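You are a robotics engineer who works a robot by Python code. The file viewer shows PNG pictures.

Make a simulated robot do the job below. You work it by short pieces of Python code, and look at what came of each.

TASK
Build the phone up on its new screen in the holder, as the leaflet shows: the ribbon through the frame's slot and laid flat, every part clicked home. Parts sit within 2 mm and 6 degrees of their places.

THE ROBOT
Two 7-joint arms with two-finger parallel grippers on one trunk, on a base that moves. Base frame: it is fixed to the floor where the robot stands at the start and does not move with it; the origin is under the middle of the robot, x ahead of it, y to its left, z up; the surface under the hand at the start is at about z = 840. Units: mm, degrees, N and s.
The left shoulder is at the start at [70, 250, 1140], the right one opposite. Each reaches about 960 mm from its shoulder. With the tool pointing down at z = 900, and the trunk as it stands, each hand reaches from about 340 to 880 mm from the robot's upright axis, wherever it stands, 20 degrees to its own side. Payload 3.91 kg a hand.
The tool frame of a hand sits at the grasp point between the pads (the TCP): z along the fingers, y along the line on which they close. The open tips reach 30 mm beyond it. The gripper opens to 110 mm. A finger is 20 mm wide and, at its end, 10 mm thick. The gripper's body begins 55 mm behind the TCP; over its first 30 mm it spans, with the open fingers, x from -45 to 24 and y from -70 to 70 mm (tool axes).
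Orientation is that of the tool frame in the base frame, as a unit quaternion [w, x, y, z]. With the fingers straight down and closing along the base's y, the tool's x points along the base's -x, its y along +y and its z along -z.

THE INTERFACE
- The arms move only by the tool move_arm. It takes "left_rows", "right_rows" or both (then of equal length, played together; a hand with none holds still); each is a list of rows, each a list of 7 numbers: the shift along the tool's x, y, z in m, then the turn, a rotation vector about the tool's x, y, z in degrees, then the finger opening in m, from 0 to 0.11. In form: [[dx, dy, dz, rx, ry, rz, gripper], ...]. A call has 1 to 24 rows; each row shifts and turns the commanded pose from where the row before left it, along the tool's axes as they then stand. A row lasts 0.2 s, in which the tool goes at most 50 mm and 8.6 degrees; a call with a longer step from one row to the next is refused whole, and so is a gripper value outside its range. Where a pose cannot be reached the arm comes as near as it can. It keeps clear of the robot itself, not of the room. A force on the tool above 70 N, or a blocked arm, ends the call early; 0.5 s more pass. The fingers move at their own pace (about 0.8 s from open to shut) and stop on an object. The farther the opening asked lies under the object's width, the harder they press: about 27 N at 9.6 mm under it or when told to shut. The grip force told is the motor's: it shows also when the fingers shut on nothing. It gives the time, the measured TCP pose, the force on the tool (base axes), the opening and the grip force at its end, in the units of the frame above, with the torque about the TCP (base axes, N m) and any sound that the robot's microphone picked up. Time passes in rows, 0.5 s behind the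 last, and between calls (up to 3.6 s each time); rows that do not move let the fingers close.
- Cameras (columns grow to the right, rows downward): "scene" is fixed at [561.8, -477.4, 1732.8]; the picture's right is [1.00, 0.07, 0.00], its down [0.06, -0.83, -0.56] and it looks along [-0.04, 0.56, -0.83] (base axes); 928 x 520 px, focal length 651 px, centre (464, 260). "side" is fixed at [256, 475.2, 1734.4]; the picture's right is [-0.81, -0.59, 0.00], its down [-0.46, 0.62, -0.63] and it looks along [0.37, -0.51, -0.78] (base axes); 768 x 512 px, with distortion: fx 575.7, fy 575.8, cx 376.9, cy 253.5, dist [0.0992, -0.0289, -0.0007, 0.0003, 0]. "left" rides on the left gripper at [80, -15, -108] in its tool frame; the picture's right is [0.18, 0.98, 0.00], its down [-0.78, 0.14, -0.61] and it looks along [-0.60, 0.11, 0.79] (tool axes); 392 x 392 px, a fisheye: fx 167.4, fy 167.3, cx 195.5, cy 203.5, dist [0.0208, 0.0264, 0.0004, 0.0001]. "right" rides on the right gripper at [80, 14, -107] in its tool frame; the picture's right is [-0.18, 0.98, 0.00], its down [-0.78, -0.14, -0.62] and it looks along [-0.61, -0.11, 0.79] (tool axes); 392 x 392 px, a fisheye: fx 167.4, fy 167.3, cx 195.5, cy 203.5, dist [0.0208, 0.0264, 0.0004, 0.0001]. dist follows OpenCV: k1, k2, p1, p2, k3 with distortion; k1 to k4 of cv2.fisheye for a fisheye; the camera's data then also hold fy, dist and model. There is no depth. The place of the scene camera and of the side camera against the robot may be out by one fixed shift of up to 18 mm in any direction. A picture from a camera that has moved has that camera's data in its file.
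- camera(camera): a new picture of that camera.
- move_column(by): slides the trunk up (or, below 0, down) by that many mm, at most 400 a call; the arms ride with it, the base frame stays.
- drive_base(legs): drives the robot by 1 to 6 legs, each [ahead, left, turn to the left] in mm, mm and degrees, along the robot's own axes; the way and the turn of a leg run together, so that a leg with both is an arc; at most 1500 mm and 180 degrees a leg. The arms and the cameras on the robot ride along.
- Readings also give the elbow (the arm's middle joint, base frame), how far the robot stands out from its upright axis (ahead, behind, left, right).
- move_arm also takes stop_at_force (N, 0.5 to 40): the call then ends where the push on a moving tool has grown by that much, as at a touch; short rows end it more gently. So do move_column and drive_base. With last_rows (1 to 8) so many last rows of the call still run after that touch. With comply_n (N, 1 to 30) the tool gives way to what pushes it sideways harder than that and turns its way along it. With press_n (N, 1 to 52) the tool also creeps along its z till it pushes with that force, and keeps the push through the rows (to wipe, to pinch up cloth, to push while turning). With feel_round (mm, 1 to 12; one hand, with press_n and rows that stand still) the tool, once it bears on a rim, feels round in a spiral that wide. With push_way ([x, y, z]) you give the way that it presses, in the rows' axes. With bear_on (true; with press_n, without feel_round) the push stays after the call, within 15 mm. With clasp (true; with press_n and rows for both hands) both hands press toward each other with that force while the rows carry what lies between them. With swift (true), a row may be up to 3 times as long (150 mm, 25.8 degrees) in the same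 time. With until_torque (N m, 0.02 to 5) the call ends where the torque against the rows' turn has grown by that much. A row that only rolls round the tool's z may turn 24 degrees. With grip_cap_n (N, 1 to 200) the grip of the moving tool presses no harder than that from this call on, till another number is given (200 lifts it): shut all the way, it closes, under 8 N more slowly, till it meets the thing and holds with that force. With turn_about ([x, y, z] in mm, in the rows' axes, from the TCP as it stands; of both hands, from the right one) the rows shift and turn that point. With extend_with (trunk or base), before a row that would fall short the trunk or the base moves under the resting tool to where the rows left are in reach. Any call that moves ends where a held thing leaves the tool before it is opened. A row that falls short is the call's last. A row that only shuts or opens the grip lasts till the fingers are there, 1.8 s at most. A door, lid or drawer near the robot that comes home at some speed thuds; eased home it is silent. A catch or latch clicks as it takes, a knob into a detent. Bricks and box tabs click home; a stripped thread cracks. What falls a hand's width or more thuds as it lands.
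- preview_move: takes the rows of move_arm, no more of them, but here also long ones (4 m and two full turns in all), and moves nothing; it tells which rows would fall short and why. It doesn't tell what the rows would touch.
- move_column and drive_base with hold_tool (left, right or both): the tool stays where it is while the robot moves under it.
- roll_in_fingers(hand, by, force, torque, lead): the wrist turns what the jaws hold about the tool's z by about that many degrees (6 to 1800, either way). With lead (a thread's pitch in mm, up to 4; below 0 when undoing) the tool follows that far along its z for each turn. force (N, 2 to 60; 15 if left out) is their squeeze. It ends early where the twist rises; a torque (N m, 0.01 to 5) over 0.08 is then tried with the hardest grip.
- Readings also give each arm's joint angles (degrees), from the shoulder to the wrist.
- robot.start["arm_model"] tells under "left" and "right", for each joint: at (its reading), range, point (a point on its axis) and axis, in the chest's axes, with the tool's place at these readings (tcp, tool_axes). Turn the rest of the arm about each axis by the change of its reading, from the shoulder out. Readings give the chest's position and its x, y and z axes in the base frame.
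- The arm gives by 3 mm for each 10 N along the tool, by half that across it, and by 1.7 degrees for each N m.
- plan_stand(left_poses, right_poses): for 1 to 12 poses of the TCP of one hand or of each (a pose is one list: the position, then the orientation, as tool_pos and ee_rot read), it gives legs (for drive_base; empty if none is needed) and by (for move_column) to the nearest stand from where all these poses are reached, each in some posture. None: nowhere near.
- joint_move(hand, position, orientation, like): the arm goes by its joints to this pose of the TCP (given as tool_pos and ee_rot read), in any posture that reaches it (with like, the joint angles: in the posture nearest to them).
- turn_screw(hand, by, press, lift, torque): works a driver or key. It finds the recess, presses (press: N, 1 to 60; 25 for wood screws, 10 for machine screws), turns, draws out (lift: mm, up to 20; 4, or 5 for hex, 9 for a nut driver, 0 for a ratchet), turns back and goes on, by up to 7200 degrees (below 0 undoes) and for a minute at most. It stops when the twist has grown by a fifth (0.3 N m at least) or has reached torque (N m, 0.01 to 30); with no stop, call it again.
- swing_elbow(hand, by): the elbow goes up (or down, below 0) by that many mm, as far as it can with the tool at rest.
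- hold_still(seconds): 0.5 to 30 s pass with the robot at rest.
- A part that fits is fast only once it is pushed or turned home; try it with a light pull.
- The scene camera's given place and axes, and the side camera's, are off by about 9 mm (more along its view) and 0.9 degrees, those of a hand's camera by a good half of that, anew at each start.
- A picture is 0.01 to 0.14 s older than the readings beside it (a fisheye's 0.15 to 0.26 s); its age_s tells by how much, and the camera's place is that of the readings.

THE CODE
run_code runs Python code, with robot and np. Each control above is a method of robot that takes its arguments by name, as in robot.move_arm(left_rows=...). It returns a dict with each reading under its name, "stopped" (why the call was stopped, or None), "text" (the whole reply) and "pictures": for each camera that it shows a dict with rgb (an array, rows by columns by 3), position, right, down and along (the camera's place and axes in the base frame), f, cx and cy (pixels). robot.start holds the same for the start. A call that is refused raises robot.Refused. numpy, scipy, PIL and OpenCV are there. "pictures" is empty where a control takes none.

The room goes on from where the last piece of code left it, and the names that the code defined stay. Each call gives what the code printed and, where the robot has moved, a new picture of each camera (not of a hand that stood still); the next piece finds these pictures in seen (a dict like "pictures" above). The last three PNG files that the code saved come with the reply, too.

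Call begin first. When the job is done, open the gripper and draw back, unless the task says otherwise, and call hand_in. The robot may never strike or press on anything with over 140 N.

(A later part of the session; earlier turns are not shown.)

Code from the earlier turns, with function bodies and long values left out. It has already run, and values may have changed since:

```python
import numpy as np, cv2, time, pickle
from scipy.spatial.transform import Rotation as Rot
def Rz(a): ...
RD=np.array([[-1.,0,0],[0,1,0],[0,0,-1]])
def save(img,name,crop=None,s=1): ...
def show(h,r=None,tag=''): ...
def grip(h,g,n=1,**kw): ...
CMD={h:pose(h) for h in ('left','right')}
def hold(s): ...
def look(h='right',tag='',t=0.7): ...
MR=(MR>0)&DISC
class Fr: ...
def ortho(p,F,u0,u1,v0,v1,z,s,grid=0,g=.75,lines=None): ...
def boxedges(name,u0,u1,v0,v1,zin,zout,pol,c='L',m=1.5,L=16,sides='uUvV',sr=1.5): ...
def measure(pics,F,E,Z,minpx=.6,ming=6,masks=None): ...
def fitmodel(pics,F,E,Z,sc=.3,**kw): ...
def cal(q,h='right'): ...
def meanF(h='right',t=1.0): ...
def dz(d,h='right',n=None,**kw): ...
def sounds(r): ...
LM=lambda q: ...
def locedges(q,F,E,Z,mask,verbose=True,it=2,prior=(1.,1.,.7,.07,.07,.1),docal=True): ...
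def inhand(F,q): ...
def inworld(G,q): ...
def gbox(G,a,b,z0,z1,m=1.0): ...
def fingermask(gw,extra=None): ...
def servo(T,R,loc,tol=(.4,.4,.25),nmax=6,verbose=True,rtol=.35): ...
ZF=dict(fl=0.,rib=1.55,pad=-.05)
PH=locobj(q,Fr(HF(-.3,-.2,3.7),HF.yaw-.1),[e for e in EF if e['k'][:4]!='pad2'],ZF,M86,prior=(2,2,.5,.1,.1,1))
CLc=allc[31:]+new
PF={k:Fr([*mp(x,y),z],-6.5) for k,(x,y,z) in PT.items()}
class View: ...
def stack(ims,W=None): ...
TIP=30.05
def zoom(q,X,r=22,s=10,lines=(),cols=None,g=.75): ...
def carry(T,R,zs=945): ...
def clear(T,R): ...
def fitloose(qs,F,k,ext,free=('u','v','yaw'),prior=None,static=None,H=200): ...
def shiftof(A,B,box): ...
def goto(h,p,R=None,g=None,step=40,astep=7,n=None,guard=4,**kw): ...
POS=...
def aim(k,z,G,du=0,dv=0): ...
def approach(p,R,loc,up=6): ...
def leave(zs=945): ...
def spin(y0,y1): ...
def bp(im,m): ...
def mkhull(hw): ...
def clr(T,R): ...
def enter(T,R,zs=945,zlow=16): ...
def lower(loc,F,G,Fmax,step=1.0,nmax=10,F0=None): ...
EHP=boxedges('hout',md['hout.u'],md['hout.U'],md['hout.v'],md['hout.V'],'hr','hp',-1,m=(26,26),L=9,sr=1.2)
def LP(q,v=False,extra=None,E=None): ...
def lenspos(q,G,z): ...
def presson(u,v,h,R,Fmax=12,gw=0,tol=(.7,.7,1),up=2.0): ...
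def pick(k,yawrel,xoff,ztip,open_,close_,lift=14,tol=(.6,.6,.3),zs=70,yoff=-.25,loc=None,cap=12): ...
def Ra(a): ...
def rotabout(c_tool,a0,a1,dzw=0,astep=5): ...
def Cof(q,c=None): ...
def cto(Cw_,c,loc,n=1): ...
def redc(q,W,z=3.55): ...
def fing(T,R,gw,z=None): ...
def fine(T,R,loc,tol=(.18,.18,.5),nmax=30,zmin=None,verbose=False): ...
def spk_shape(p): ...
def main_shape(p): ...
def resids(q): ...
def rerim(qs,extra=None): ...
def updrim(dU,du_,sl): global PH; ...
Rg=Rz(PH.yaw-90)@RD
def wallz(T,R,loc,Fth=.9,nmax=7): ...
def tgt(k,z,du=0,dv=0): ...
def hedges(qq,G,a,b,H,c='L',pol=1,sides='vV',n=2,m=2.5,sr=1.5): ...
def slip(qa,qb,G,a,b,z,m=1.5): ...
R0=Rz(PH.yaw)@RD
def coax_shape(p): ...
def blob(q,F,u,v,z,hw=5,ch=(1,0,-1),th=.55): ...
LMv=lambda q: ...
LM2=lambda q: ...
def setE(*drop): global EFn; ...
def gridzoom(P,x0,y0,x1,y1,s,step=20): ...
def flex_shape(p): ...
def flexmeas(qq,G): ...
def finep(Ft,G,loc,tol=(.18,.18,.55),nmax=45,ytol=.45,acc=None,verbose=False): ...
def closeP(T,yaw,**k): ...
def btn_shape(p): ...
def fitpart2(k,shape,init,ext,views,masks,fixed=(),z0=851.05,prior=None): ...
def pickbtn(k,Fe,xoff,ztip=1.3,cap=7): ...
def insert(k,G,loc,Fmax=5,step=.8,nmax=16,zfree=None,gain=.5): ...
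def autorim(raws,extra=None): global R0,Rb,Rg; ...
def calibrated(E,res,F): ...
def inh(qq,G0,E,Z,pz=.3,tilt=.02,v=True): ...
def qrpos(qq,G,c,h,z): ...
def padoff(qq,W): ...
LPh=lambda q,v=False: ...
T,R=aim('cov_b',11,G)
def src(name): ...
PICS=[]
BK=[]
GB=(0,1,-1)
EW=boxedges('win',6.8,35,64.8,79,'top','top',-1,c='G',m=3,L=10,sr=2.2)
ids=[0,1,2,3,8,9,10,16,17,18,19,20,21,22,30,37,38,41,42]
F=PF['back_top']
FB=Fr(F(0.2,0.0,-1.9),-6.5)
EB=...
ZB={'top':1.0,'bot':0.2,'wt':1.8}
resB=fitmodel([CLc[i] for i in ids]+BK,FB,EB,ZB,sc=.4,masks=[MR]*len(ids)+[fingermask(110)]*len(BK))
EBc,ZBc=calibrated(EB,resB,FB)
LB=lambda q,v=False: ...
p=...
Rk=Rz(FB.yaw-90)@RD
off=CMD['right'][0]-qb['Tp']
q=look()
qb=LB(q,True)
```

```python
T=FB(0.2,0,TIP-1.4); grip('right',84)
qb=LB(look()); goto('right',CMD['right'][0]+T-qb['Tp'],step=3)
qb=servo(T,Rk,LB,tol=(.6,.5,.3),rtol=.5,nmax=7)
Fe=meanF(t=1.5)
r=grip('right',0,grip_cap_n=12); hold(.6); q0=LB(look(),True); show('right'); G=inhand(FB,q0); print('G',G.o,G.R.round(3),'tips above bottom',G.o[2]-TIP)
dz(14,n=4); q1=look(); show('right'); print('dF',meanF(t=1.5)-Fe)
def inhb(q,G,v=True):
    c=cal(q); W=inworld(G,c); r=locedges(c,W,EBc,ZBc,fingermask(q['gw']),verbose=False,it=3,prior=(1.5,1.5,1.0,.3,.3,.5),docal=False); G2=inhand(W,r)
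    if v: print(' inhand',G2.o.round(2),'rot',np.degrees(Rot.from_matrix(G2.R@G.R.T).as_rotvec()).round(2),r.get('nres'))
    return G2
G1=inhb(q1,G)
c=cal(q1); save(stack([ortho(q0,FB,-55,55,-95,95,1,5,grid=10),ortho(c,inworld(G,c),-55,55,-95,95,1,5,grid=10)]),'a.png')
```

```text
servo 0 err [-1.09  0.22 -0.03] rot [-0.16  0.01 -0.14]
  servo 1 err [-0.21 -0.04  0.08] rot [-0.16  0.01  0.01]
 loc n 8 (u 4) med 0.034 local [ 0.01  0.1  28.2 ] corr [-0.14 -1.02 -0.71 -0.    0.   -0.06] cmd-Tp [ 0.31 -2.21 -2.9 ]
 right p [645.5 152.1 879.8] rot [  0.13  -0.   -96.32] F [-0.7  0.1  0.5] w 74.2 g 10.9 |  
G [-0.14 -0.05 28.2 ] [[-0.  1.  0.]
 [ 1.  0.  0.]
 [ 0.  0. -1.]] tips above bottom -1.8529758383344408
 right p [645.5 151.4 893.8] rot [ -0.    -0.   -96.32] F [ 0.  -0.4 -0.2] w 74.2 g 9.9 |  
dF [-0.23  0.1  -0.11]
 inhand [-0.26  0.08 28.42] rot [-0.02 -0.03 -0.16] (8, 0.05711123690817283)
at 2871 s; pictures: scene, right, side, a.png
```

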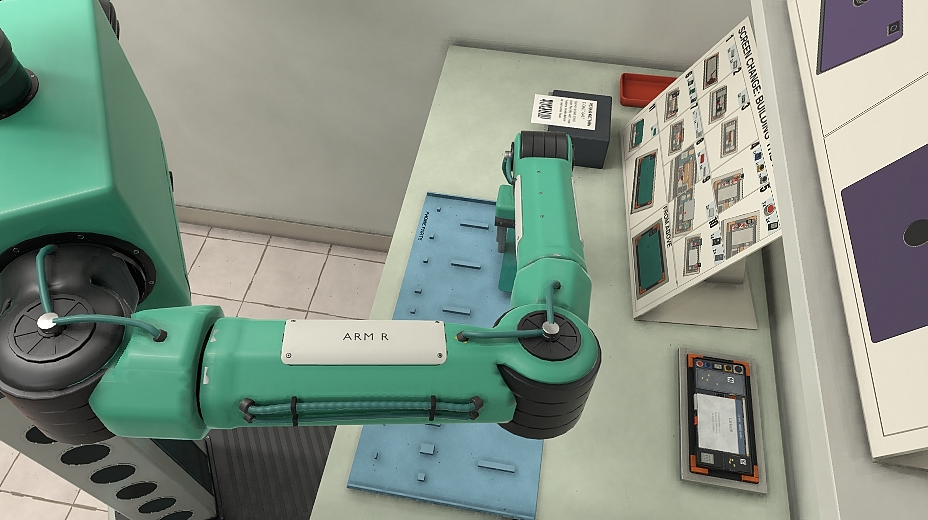

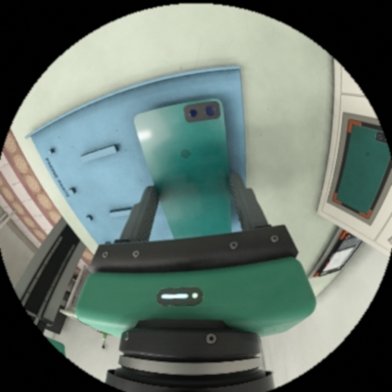

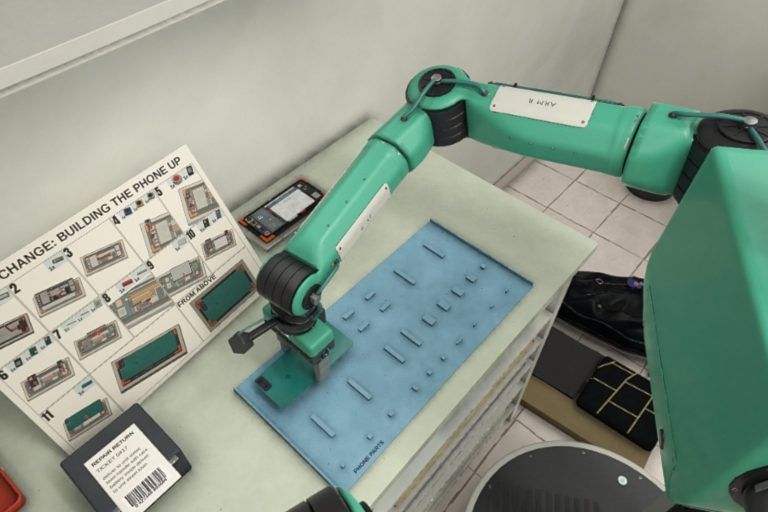

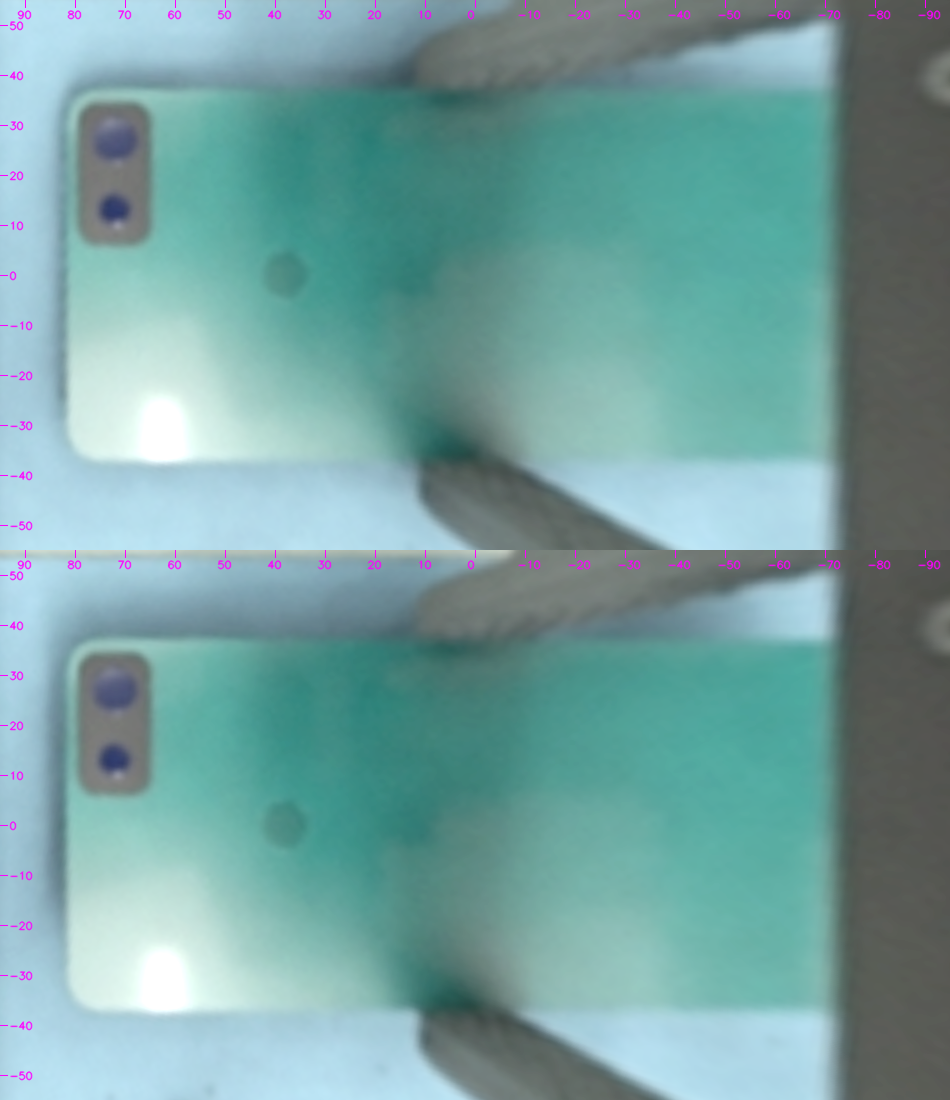

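```python
Q=[LP(p) for p in PICS]
print(ZF); print(sorted({(e['k'],round(e['pos'],1),e['zin'],e['zout']) for e in EHP})[:3], len(EHP))
def E1(k,ax,pos,a,b,sg,pol,z,sr=1.6): return dict(k=k,ax=ax,pos=pos,a=a,b=b,sg=sg,pol=pol*sg,zin=z,zout=z,c='R',sr=sr)
EO=[E1('orA.V','v',88.3,24,33,-1,1,'or'),E1('orA.V','v',88.3,33,42,-1,1,'or'),E1('orB.V','v',88.3,-41,-32,-1,1,'or'),E1('orB.V','v',88.3,-32,-23,-1,1,'or'),
    E1('orA.U','u',44,68,77,-1,1,'or'),E1('orA.U','u',44,77,86,-1,1,'or'),E1('orB.u','u',-43,68,77,1,1,'or'),E1('orB.u','u',-43,77,86,1,1,'or'),
    E1('orA.v','v',65,39,42.5,1,1,'or'),E1('orB.v','v',65,-42,-38.5,1,1,'or')]
resO=fitmodel(Q,PH,EO,{'or':1.6},sc=.1,masks=[fingermask(100)]*4)
save(stack([ortho(Q[i],PH,-55,55,40,100,1.6,8,grid=5) for i in (1,2)]),'a.png')
Gb=G; T,R=aim('back',6.3,G,dv=.2); print(PH.inv(T),T)
p=CMD['right'][0]; goto('right',[p[0],p[1],945],step=15); goto('right',[*PH(-170,-40,0)[:2],945],R,step=25)
goto('right',[*PH(0,-30,0)[:2],945],step=25); goto('right',PH(0,-30,TIP+25),step=15); goto('right',PH(0,0,TIP+20),step=10)
q=look(); show('right'); G2=inhb(q,G)
```

```text
locedges: few 0
locedges: few 0
locedges: few 0
locedges: few 0
locedges: few 0
LP failed
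locedges: few 0
locedges: few 0
locedges: few 0
locedges: few 0
locedges: few 0
LP failed
locedges: few 0
locedges: few 0
locedges: few 0
locedges: few 0
locedges: few 0
LP failed
locedges: few 0
locedges: few 0
locedges: few 0
locedges: few 0
locedges: few 0
LP failed
locedges: few 0
locedges: few 0
locedges: few 0
locedges: few 0
locedges: few 0
LP failed
locedges: few 0
locedges: few 0
locedges: few 0
locedges: few 0
locedges: few 0
LP failed
locedges: few 0
locedges: few 0
locedges: few 0
locedges: few 0
locedges: few 0
LP failed
locedges: few 0
locedges: few 0
locedges: few 0
locedges: few 0
locedges: few 0
LP failed
locedges: few 0
locedges: few 0
locedges: few 0
locedges: few 0
locedges: few 0
LP failed
locedges: few 0
locedges: few 0
locedges: few 0
locedges: few 0
locedges: few 0
LP failed
locedges: few 0
locedges: few 0
locedges: few 0
locedges: few 0
locedges: few 0
LP failed
locedges: few 0
locedges: few 0
locedges: few 0
locedges: few 0
locedges: few 0
LP failed
locedges: few 0
locedges: few 0
locedges: few 0
locedges: few 0
locedges: few 0
LP failed
{'fl': 0.0, 'rib': 1.55, 'pad': -0.05, 'hr': -2.4, 'hp': -3.0, 'ot': 1.6, 'wt': 5.3, 't': 0.92, 'c': 2.44, 'cb': 1.77, 'cs': 3.49, 'cy': 3.89, 'sh': 3.19, 'shb': 2.63, 'sp': 5.03, 'bt': 4.9}
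[('hout.U', np.float64(45.5), 'hr', 'hp'), ('hout.U', np.float64(45.6), 'hr', 'hp'), ('hout.U', np.float64(45.7), 'hr', 'hp')] 36
Traceback (most recent call last):
  File "code207", line 7, in <module>
    resO=fitmodel(Q,PH,EO,{'or':1.6},sc=.1,masks=[fingermask(100)]*4)
IndexError: list index out of range
at 2871 s; pictures: none, as the robot has not moved
```

```python
PP=PICS[0:8:2]; Q=[LP(p,True) for p in PP]
resO=fitmodel(Q,PH,EO,{'or':1.6},sc=.1,masks=[fingermask(100)]*4)
save(stack([ortho(Q[i],PH,-55,55,40,100,1.6,8,grid=5) for i in (1,2)]),'a.png')
Gb=G; T,R=aim('back',6.3,G,dv=.2); print(PH.inv(T),T)
p=CMD['right'][0]; goto('right',[p[0],p[1],945],step=15); goto('right',[*PH(-170,-40,0)[:2],945],R,step=25)
goto('right',[*PH(0,-30,0)[:2],945],step=25); goto('right',PH(0,-30,TIP+25),step=15); goto('right',PH(0,0,TIP+20),step=10)
q=look(); show('right'); G2=inhb(q,G)
```

```text
LP [  0.99 -49.03  54.3 ] (39, 14) res 0.051 off [ 0.12 -0.88  0.55]
 LP [  0.14 -19.68  54.57] (39, 12) res 0.046 off [ 0.12 -0.72 -0.13]
 LP [-0.39 10.4  54.38] (39, 7) res 0.053 off [0.86 0.2  0.73]
 LP [ 3.62 25.64 54.3 ] (37, 8) res 0.051 off [ 0.48 -1.67  0.52]
n 40 res 0.042 yaw -6.37 {'or': 0.48} {'orA.U': 44.61, 'orA.V': 88.27, 'orA.v': 65.84, 'orB.V': 88.21, 'orB.u': -43.42, 'orB.v': 65.79}
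[ 0.11  0.35 34.5 ] [ 920.07 -106.    890.  ]
 right p [ 920.  -104.3  910.6] rot [ -0.    -0.   -96.32] F [-0.2 -0.1  0.4] w 74.2 g 10.5 |  
 inhand [-0.24 -0.23 28.57] rot [ 0.02 -0.05  0.04] (6, 0.02705930491584174)
at 2881 s; pictures: scene, right, side, a.png
```

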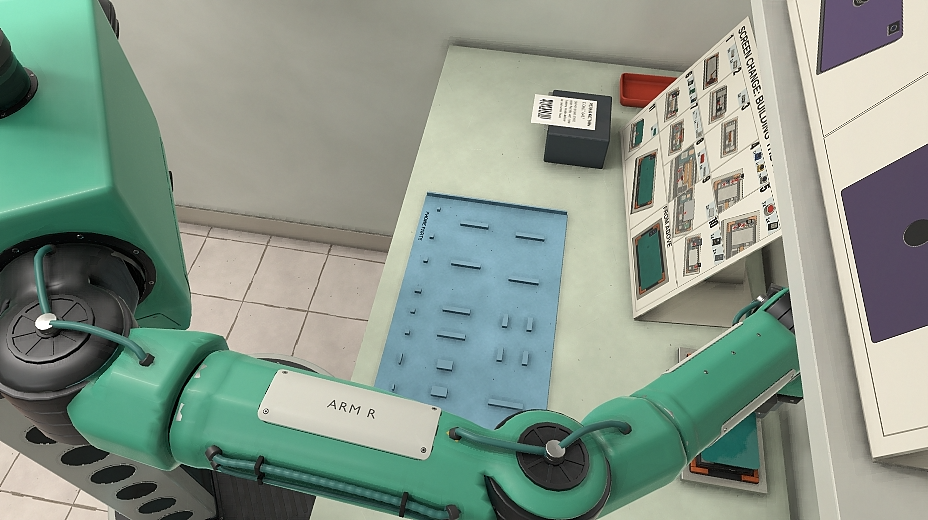

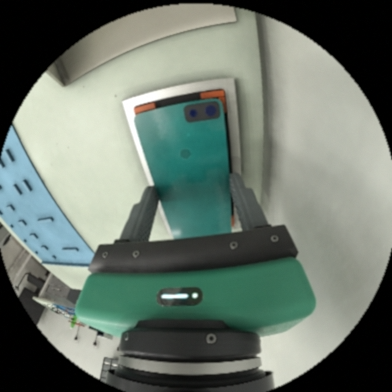

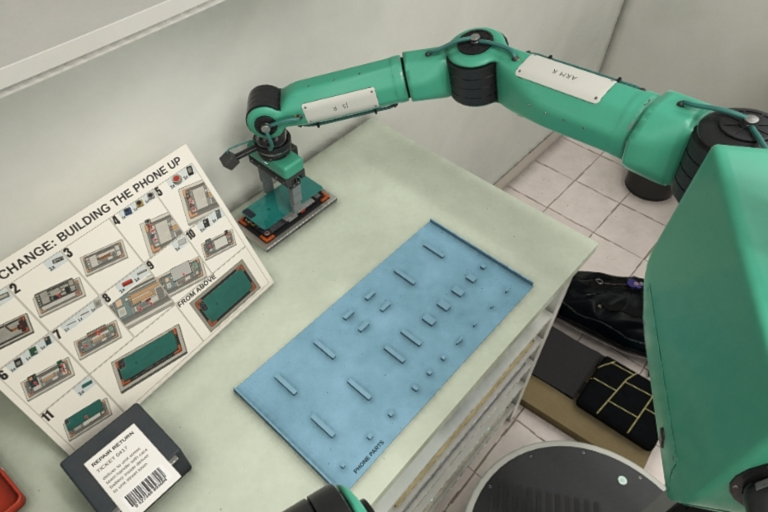

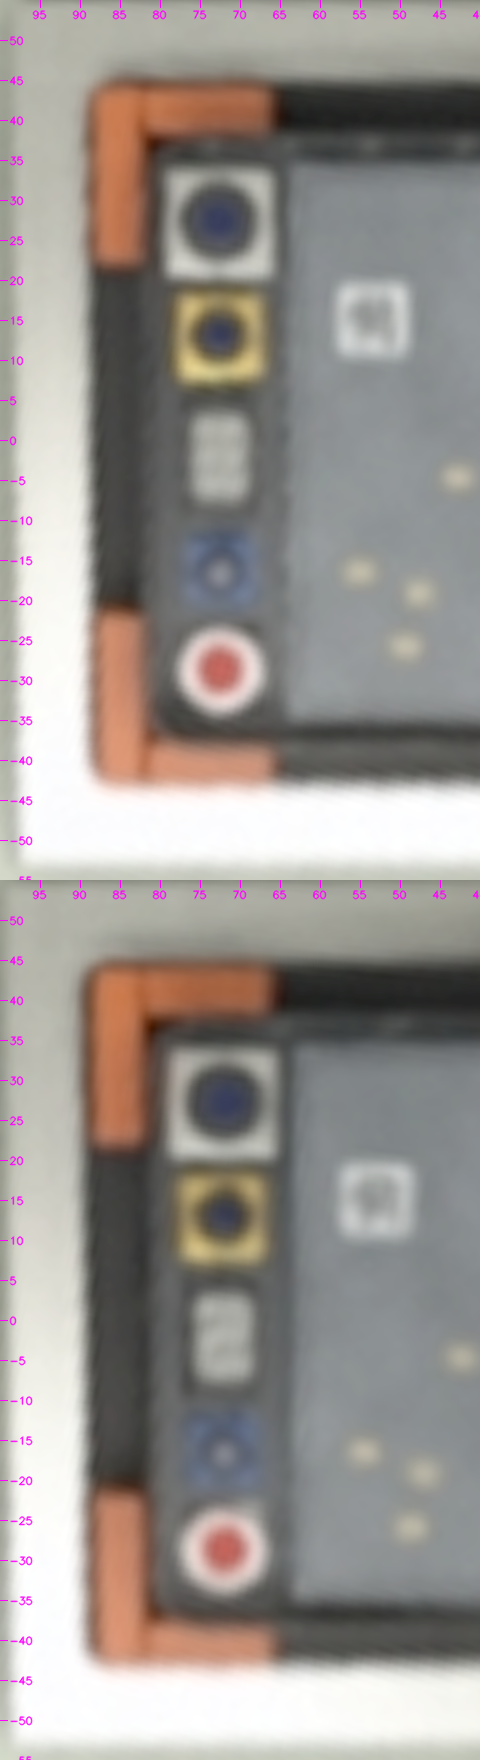

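```python
EOc,ZO=calibrated(EO,resO,PH); ZF['or']=ZO['or']
G=Fr([-0.2,-0.1,28.35],R=Gb.R)
EH2=EHP+EOc
LPh=lambda q,v=False:LP(q,v,extra=[gbox(G,74.7,163.3,0,1.2,m=.6)],E=EH2)
qq=LPh(q,True); W=inworld(G,qq); print(PH.inv(W.o),W.yaw-PH.yaw)
T,R=aim('back',11.5,G,dv=.2)
goto('right',CMD['right'][0]+T+[0,0,3]-qq['Tp'],step=5); q=look(); qq=LPh(q,True); W=inworld(G,qq); print(PH.inv(W.o),W.yaw-PH.yaw)
goto('right',CMD['right'][0]+T-qq['Tp'],step=3); q=look(); qq=LPh(q,True); W=inworld(G,qq); print(PH.inv(W.o),W.yaw-PH.yaw, W.R.round(4)); show('right')
import collections
d=collections.defaultdict(list)
for o,r_ in zip(qq['O'],qq['resid']): d[o['k']].append(round(float(r_),2))
print(dict(d)); G2=inhb(q,G)
save(zoom(qq,PH(0,30,5),r=80,s=6),'a.png')
```

```text
LP [ 0.53  1.21 55.65] (7, 8) res 0.075 off [ 1.25 -0.64  0.53]
[ 0.43  1.01 27.3 ] 0.08406177938252757
 LP [ 0.72 -0.15 42.73] (8, 8) res 0.064 off [ 0.13 -0.36  0.45]
[ 0.62 -0.35 14.38] 0.10686763199459559
 LP [ 0.28  0.75 39.03] (8, 9) res 0.045 off [ 0.91 -0.74  0.58]
[ 0.22  0.59 10.68] 0.10788544697755054 [[ 0.99  0.11 -0.  ]
 [-0.11  0.99 -0.  ]
 [ 0.    0.    1.  ]]
 right p [ 919.6 -105.7  893.5] rot [  0.13  -0.   -96.32] F [ 0.1  0.2 -0.4] w 74.2 g 10.0 |  
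{'hout.U': [-0.04, -0.01, 0.11, 0.04, -0.02, -0.19], 'hout.V': [-0.19, -0.11, -0.07, 0.1], 'orA.V': [0.0, 0.03], 'orB.V': [0.04, 0.14], 'orA.U': [0.09, -0.03], 'orA.v': [0.02]}
 inhand [-0.23 -0.27 28.52] rot [ 0.01 -0.02  0.1 ] (6, 0.023624853632154576)
at 2884 s; pictures: scene, right, side, a.png
```

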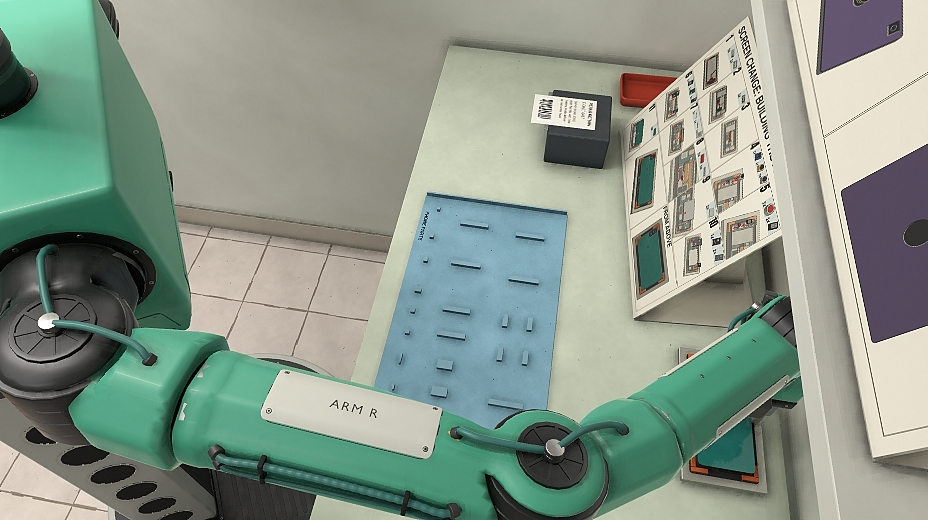

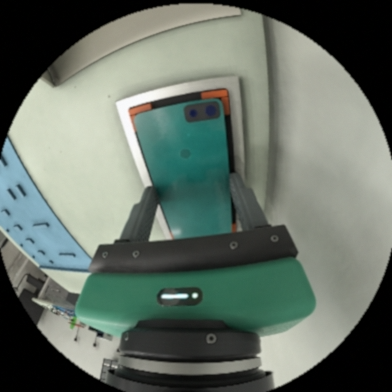

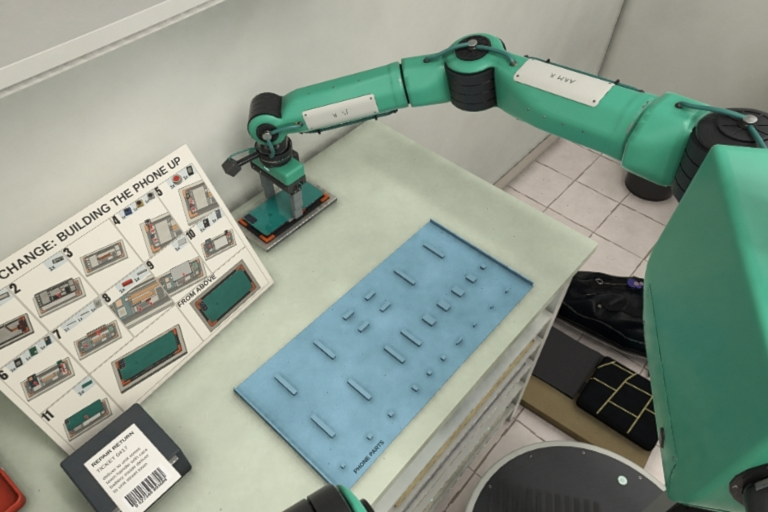

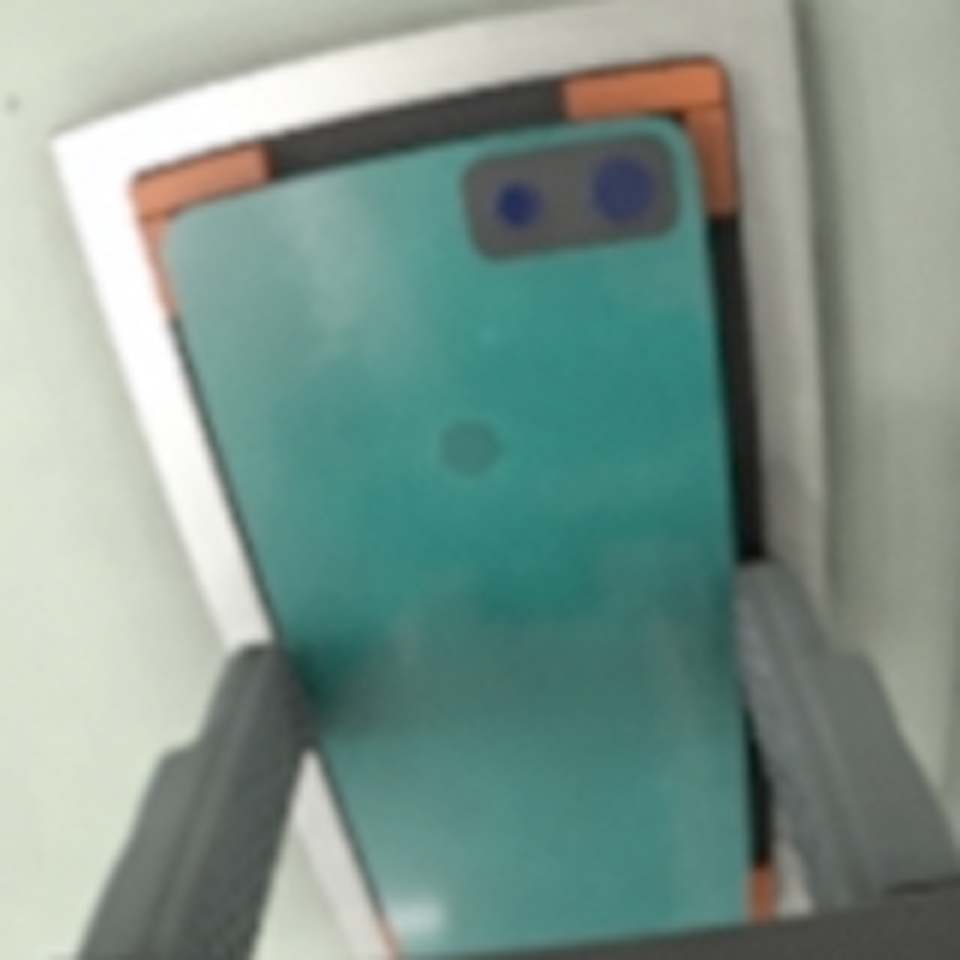

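```python
G=Fr([-0.2,-0.17,28.4],R=Gb.R); POS['back']=(0.1,0.2)
q,ok=finep(tgt('back',9.2),G,LPh,tol=(.2,.22,.55),ytol=.3,nmax=30)
if ok:
    q,sn=insert('back',G,LPh,Fmax=2.0,step=.6,nmax=7)
    show('right')
    qr=look(); G2=inhb(qr,G); save(zoom(LPh(qr),PH(0,30,5),r=80,s=6),'a.png')
```

```text
finep ok after 25 err [-0.16  0.14 -0.22] yaw -0.15
  part [-0.67  0.41  9.07] yaw 0.11 F [ 0.06 -0.24 -0.02] []
  part [-0.68  0.46  9.02] yaw 0.12 F [-0.12 -0.27 -0.02] []
  part [0.55 0.25 7.79] yaw 0.13 F [-0.53 -0.17  0.18] []
  part [ 0.74 -0.22  7.7 ] yaw 0.11 F [-0.04  0.13  0.46] []
  part [-0.22  0.25  8.36] yaw 0.07 F [ 1.32 -0.48  2.91] []
 right p [ 919.4 -106.1  892. ] rot [  0.13  -0.   -96.32] F [ 0.1 -0.3  2.8] w 74.2 g 10.1 |  
 inhand [-0.2  -0.31 28.71] rot [ 0.01 -0.04  0.14] (6, 0.030796110271743653)
at 2940 s; pictures: scene, side, a.png
```

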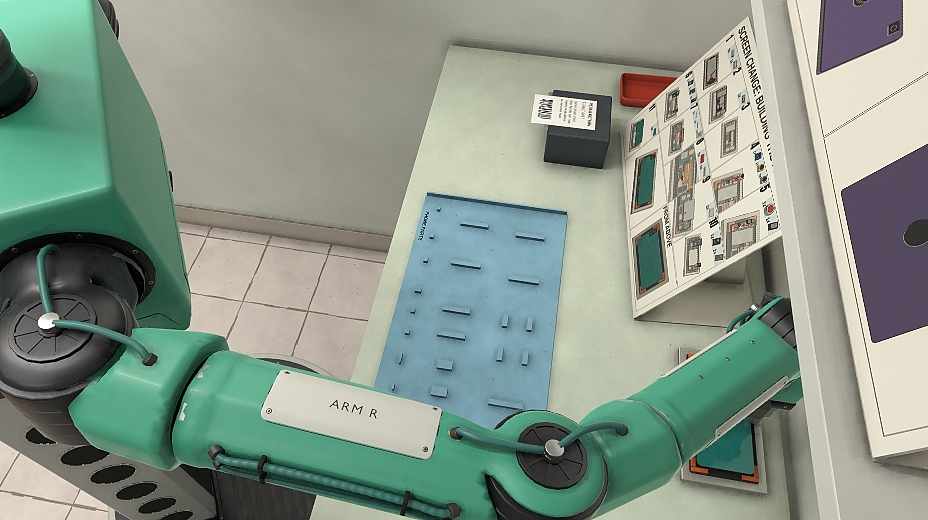

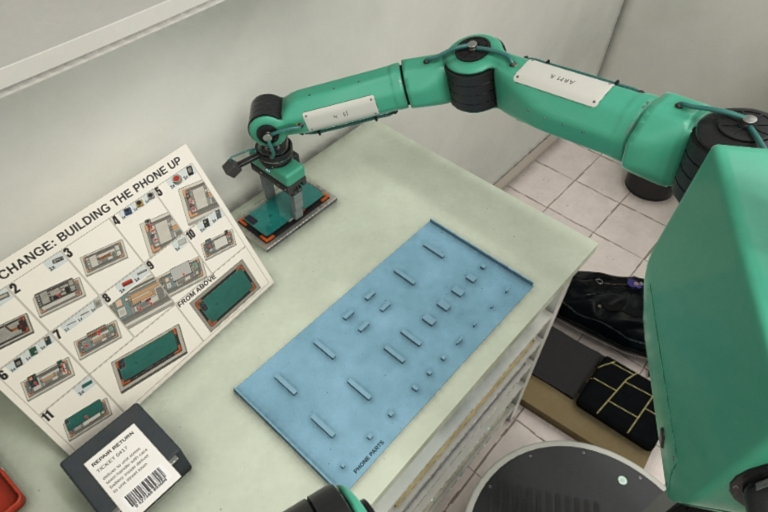

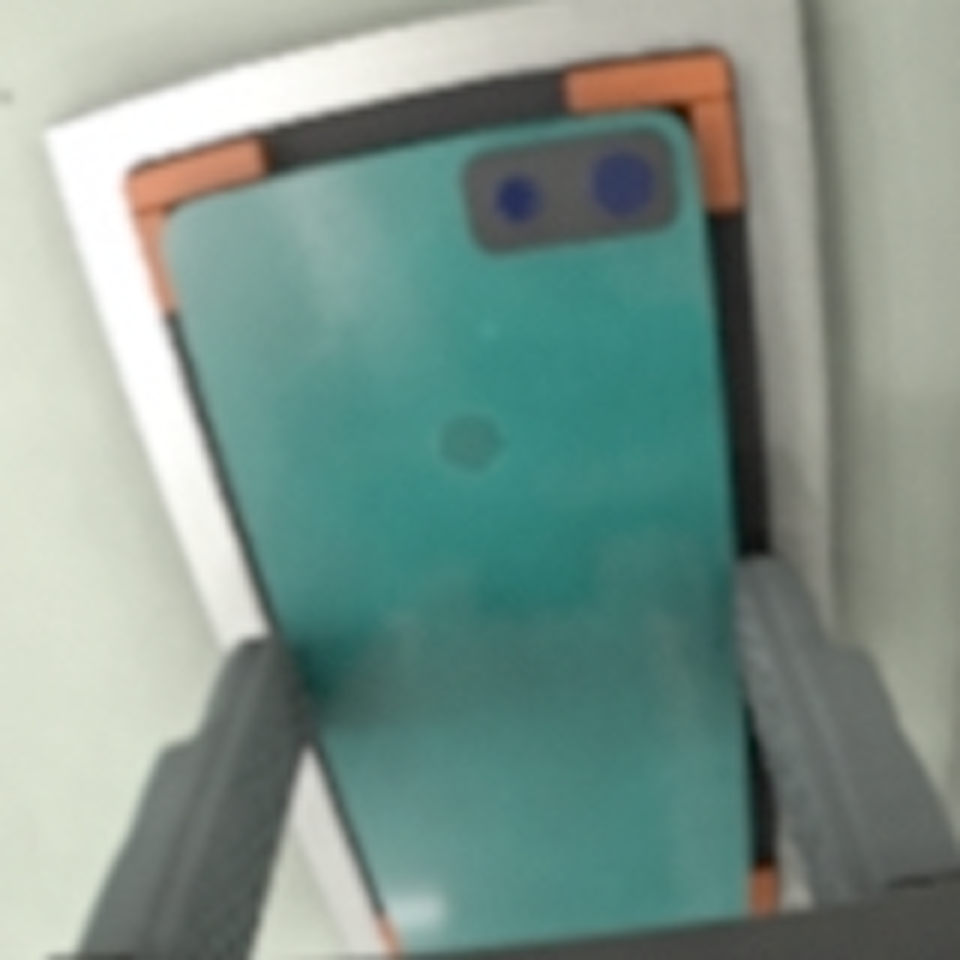

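```python
def meanFT(n=6):
    o=[]
    for i in range(n):
        r=hold(.6); o.append(np.r_[r['right_mean force'],r['right_wrist_torque']])
    return np.mean(o,0)
a=meanFT(8); 
for i in range(3):
    qq=LPh(look()); print(PH.inv(inworld(G,qq).o), PH.inv(cal(PICS[-1])['Tp']))
dz(1.6); hold(1); b=meanFT(8); d=a-b; print('F',PH.R.T@d[:3],'T',PH.R.T@d[3:])
for i in range(2):
    qq=LPh(look()); print(PH.inv(inworld(G,qq).o), PH.inv(cal(PICS[-1])['Tp']))
```

```text
[-0.32  0.3   8.25] [-0.74  0.88 36.33]
[-0.32  0.29  8.21] [-0.74  0.88 36.33]
[-0.31  0.31  8.12] [-0.74  0.88 36.33]
F [ 1.01 -0.2   2.62] T [-0.01  0.   -0.  ]
[-0.05  0.36  8.4 ] [-1.21  1.8  36.48]
[-0.01  0.35  8.39] [-1.21  1.8  36.48]
at 2954 s; pictures: scene, side
```

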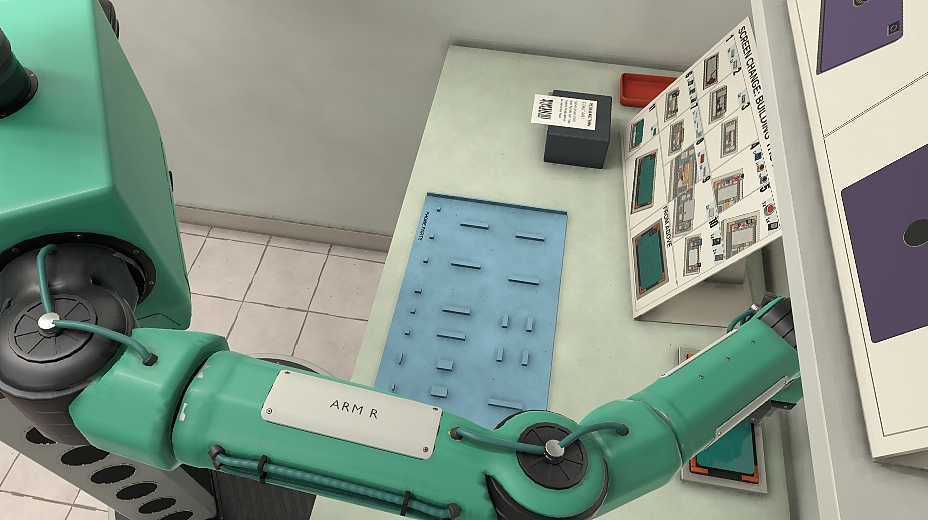

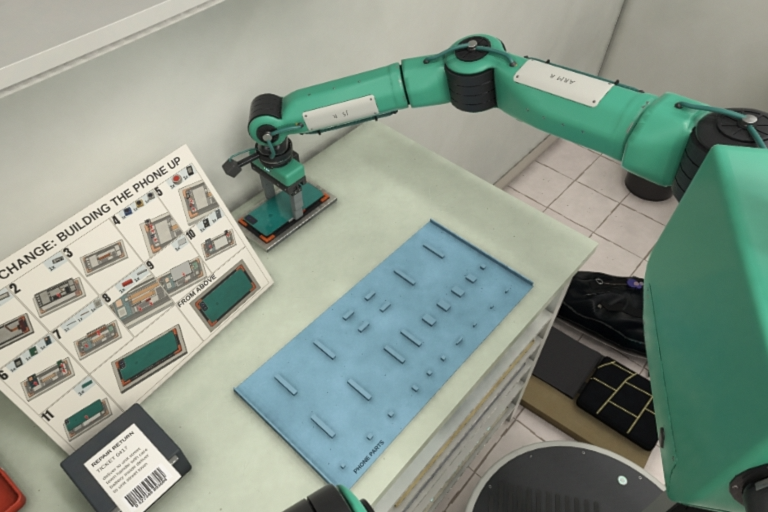

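```python
r=grip('right',84,n=6); print(sounds(r)); r=hold(.8); print(sounds(r)); q=look(); 
def covpose(q,z=6.3,v=True):
    qq=LP(q,extra=[gbox(inhand(tgt('back',z),LPh(q)),74.7,163.3,0,1.2,m=.6)],E=EH2)
    W=tgt('back',z); O=measure([qq],W,EBg,ZBc,masks=[fingermask(q['gw'])]); d=collections.defaultdict(list)
    for o in O: d[o['k']].append(round(float(o['meas']-o['pos']),2))
    print(PH.inv(qq['Tp']),dict(d)); return qq
EBg=[dict(e,c='G',sr=2.2) for e in EBc]
qq=covpose(q); dz(14,n=3); q2=look(); q2=LP(q2,True,E=EH2)
O=measure([q2],tgt('back',6.3),EBg,ZBc,masks=[fingermask(84)]); d=collections.defaultdict(list)
for o in O: d[o['k']].append(round(float(o['meas']-o['pos']),2))
print(dict(d))
save(ortho(q2,PH,-55,55,-95,95,7.3,6,grid=10),'a.png')
```

```text
[]
[]
[ 0.29  0.07 36.67] {'bk.u': [-0.28, -0.28, -0.3, -0.4, -0.17], 'bk.U': [1.03, 0.75, 0.5, 0.39, 0.29], 'bk.V': [0.24, 0.33, 0.47], 'win.u': [-0.28], 'win.U': [-0.1], 'win.v': [-0.19, -0.08], 'win.V': [-0.01, -0.13]}
 LP [-0.17  0.15 50.87] (27, 10) res 0.045 off [-0.46 -1.46  0.29]
{'bk.u': [0.52, -0.41, -0.41, -0.31, -0.32, -0.45, -0.57, -0.37], 'bk.U': [0.42, 0.91, 0.57, 0.68, 0.58, 0.43, 0.39, 0.31], 'bk.V': [0.22, 0.31, 0.55], 'win.u': [-0.26], 'win.U': [-0.34], 'win.v': [-0.17, -0.13], 'win.V': [-0.1, -0.24]}
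at 2959 s; pictures: scene, right, side, a.png
```

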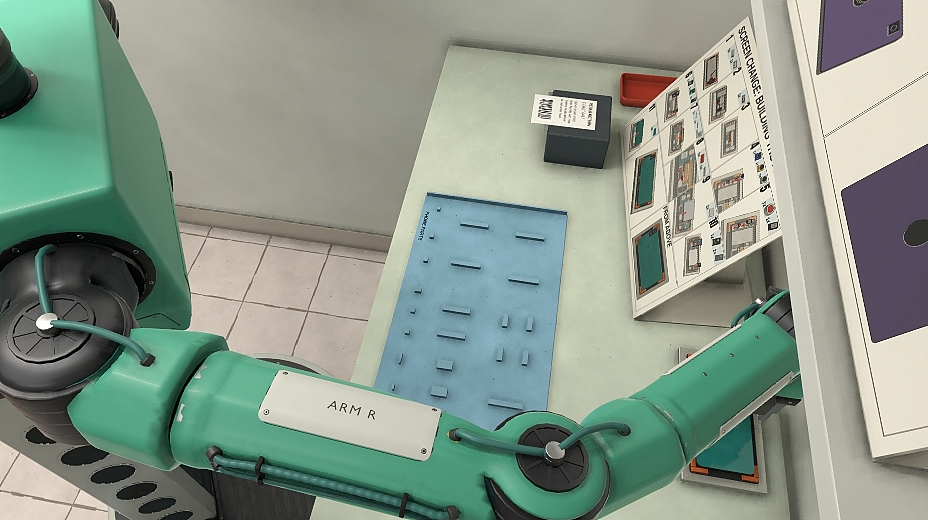

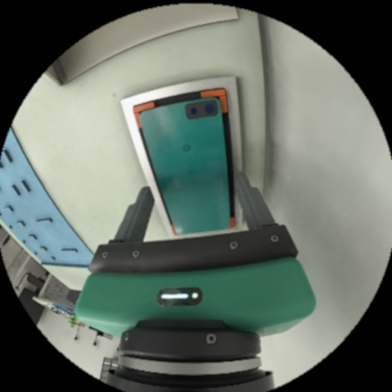

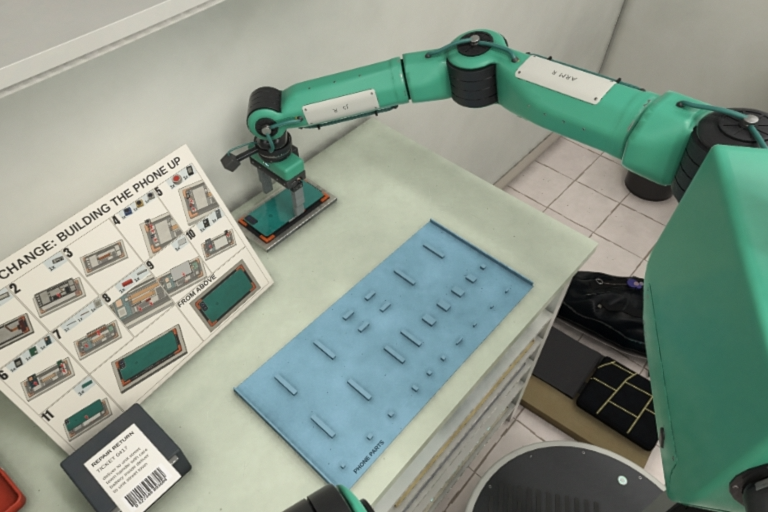

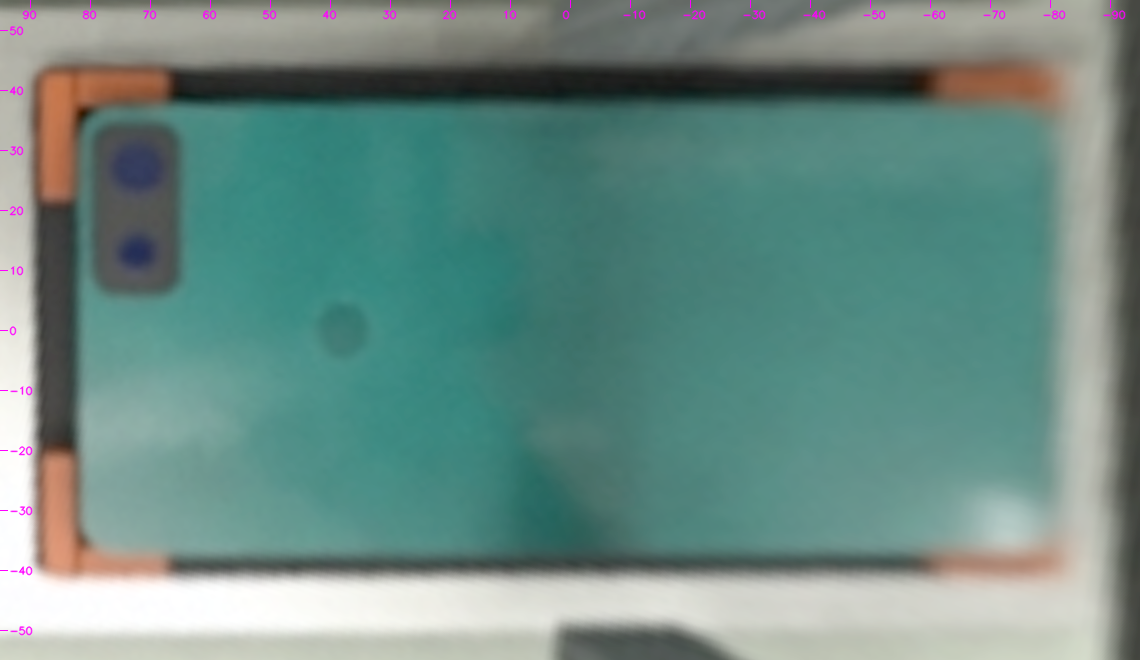

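```python
EFn=EH2
LPc=lambda q,v=False:LP(q,v,E=EH2)
r=grip('right',0,n=6,grip_cap_n=20); hold(.8)
q=presson(0,0,7.6,Rg,Fmax=12,tol=(1,1,1),up=2.5)
```

```text
tip [ 0.01 -0.13  8.93] F [ 0.11  0.37 -0.13] T [0.01, -0.03, -0.01] []
  tip [0.02 0.47 7.89] F [ 0.   -0.07  0.03] T [0.01, 0.02, 0.02] []
  tip [0.25 0.21 7.53] F [0.54 0.45 1.62] T [-0.02, -0.02, -0.01] ['heard: snap']
at 2976 s; pictures: scene, right, side
```

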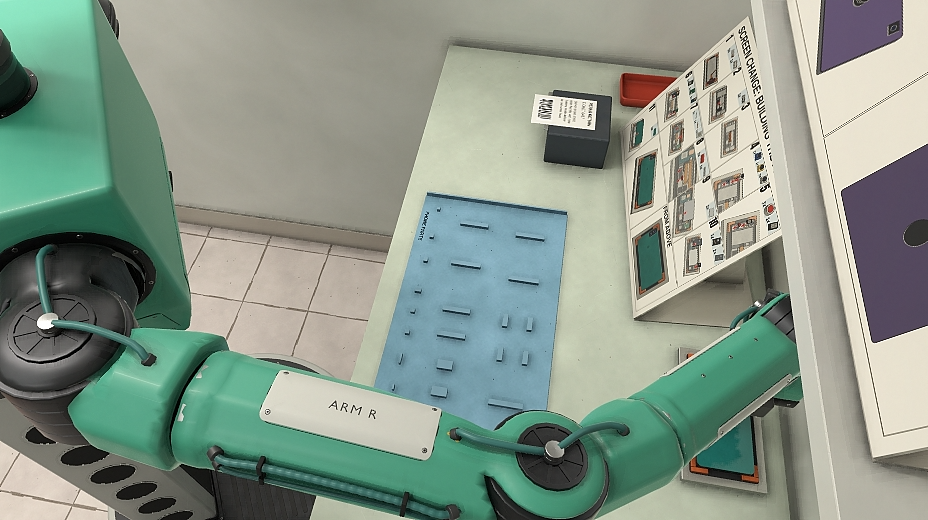

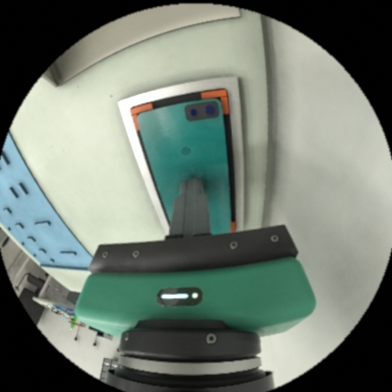

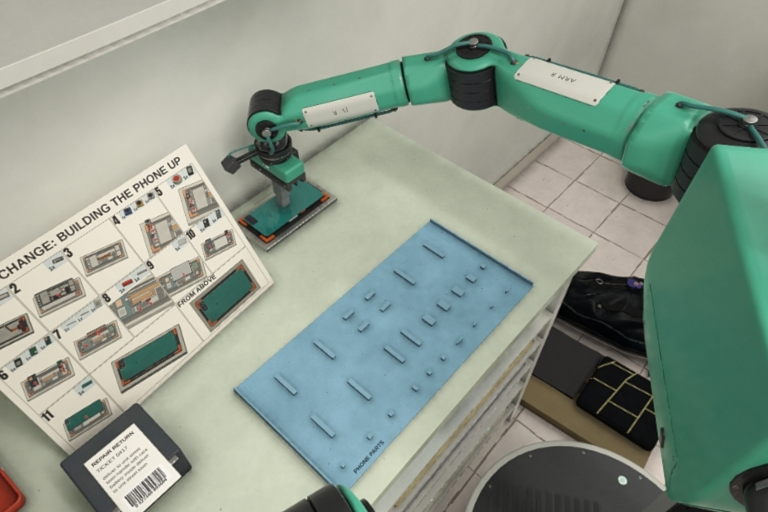

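```python
print('-v end'); q=presson(0,-55,7.6,Rg,Fmax=6,tol=(1.2,1.2,1),up=2.0)
print('centre'); q=presson(0,0,7.6,Rg,Fmax=6,tol=(1.2,1.2,1),up=2.0)
leave(); spin(PH.yaw-90,PH.yaw); goto('right',CMD['right'][0],R0)
enter(PH(0,55,TIP+18),R0,zlow=18)
print('+v end'); q=presson(0,55,7.6,R0,Fmax=6,tol=(1.2,1.2,1),up=2.0)
```

```text
-v end
  tip [ -0.38 -54.41  10.31] F [ 0.12 -0.02  0.03] T [-0.01, 0.04, -0.07] []
  tip [ -0.14 -54.78   8.99] F [-0.19  0.39 -0.05] T [0.01, -0.04, 0.01] []
  tip [ -0.03 -54.42   7.39] F [-0.08  0.    0.62] T [-0.01, 0.0, 0.0] []
  tip [  0.01 -54.09   7.46] F [-0.15 -0.43  2.4 ] T [-0.02, 0.01, -0.02] []
  tip [ -0.01 -54.07   7.43] F [-0.31 -0.66  2.61] T [-0.01, -0.01, 0.01] []
  tip [ -0.13 -54.1    7.44] F [-0.52 -1.14  4.53] T [-0.03, 0.03, -0.01] []
  tip [ -0.13 -54.08   7.38] F [-0.41 -1.52  6.56] T [-0.02, 0.05, 0.02] []
centre
  tip [ 0.75 -0.51  8.25] F [0.14 0.03 0.21] T [-0.01, -0.01, 0.04] []
  tip [-0.24 -0.09  7.54] F [0.8  0.11 1.26] T [0.01, -0.02, -0.01] []
  tip [-0.1  -0.22  7.47] F [0.01 0.35 2.69] T [0.0, 0.0, -0.02] []
  tip [-0.08 -0.24  7.41] F [-0.15  0.41  4.7 ] T [0.02, 0.0, 0.0] []
  tip [ 0.34 -0.18  7.47] F [ 0.25 -0.14  6.51] T [-0.05, 0.03, -0.03] []
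+v end
  tip [-0.   55.62  7.62] F [-0.39  0.02  0.26] T [0.0, -0.01, -0.05] []
  tip [-0.7  55.42  7.65] F [ 0.06 -0.05  0.  ] T [0.01, -0.04, -0.01] []
  tip [-0.41 55.15  6.47] F [-0.07  0.32  0.03] T [0.0, 0.01, -0.01] []
  tip [-0.05 55.03  5.46] F [ 0.13 -0.06  0.67] T [-0.04, 0.02, 0.03] []
  tip [ 0.03 55.16  5.36] F [-0.04 -1.53  2.83] T [-0.05, -0.01, -0.03] []
  tip [ 0.04 55.17  5.34] F [-0.41 -0.44  4.6 ] T [-0.02, 0.02, 0.02] []
  tip [-0.32 55.11  5.14] F [ 1.06 -0.18  5.81] T [0.01, 0.0, 0.0] []
  tip [-0.26 55.12  5.14] F [-0.66 -0.62  7.95] T [-0.04, 0.03, 0.03] []
at 3034 s; pictures: scene, right, side
```

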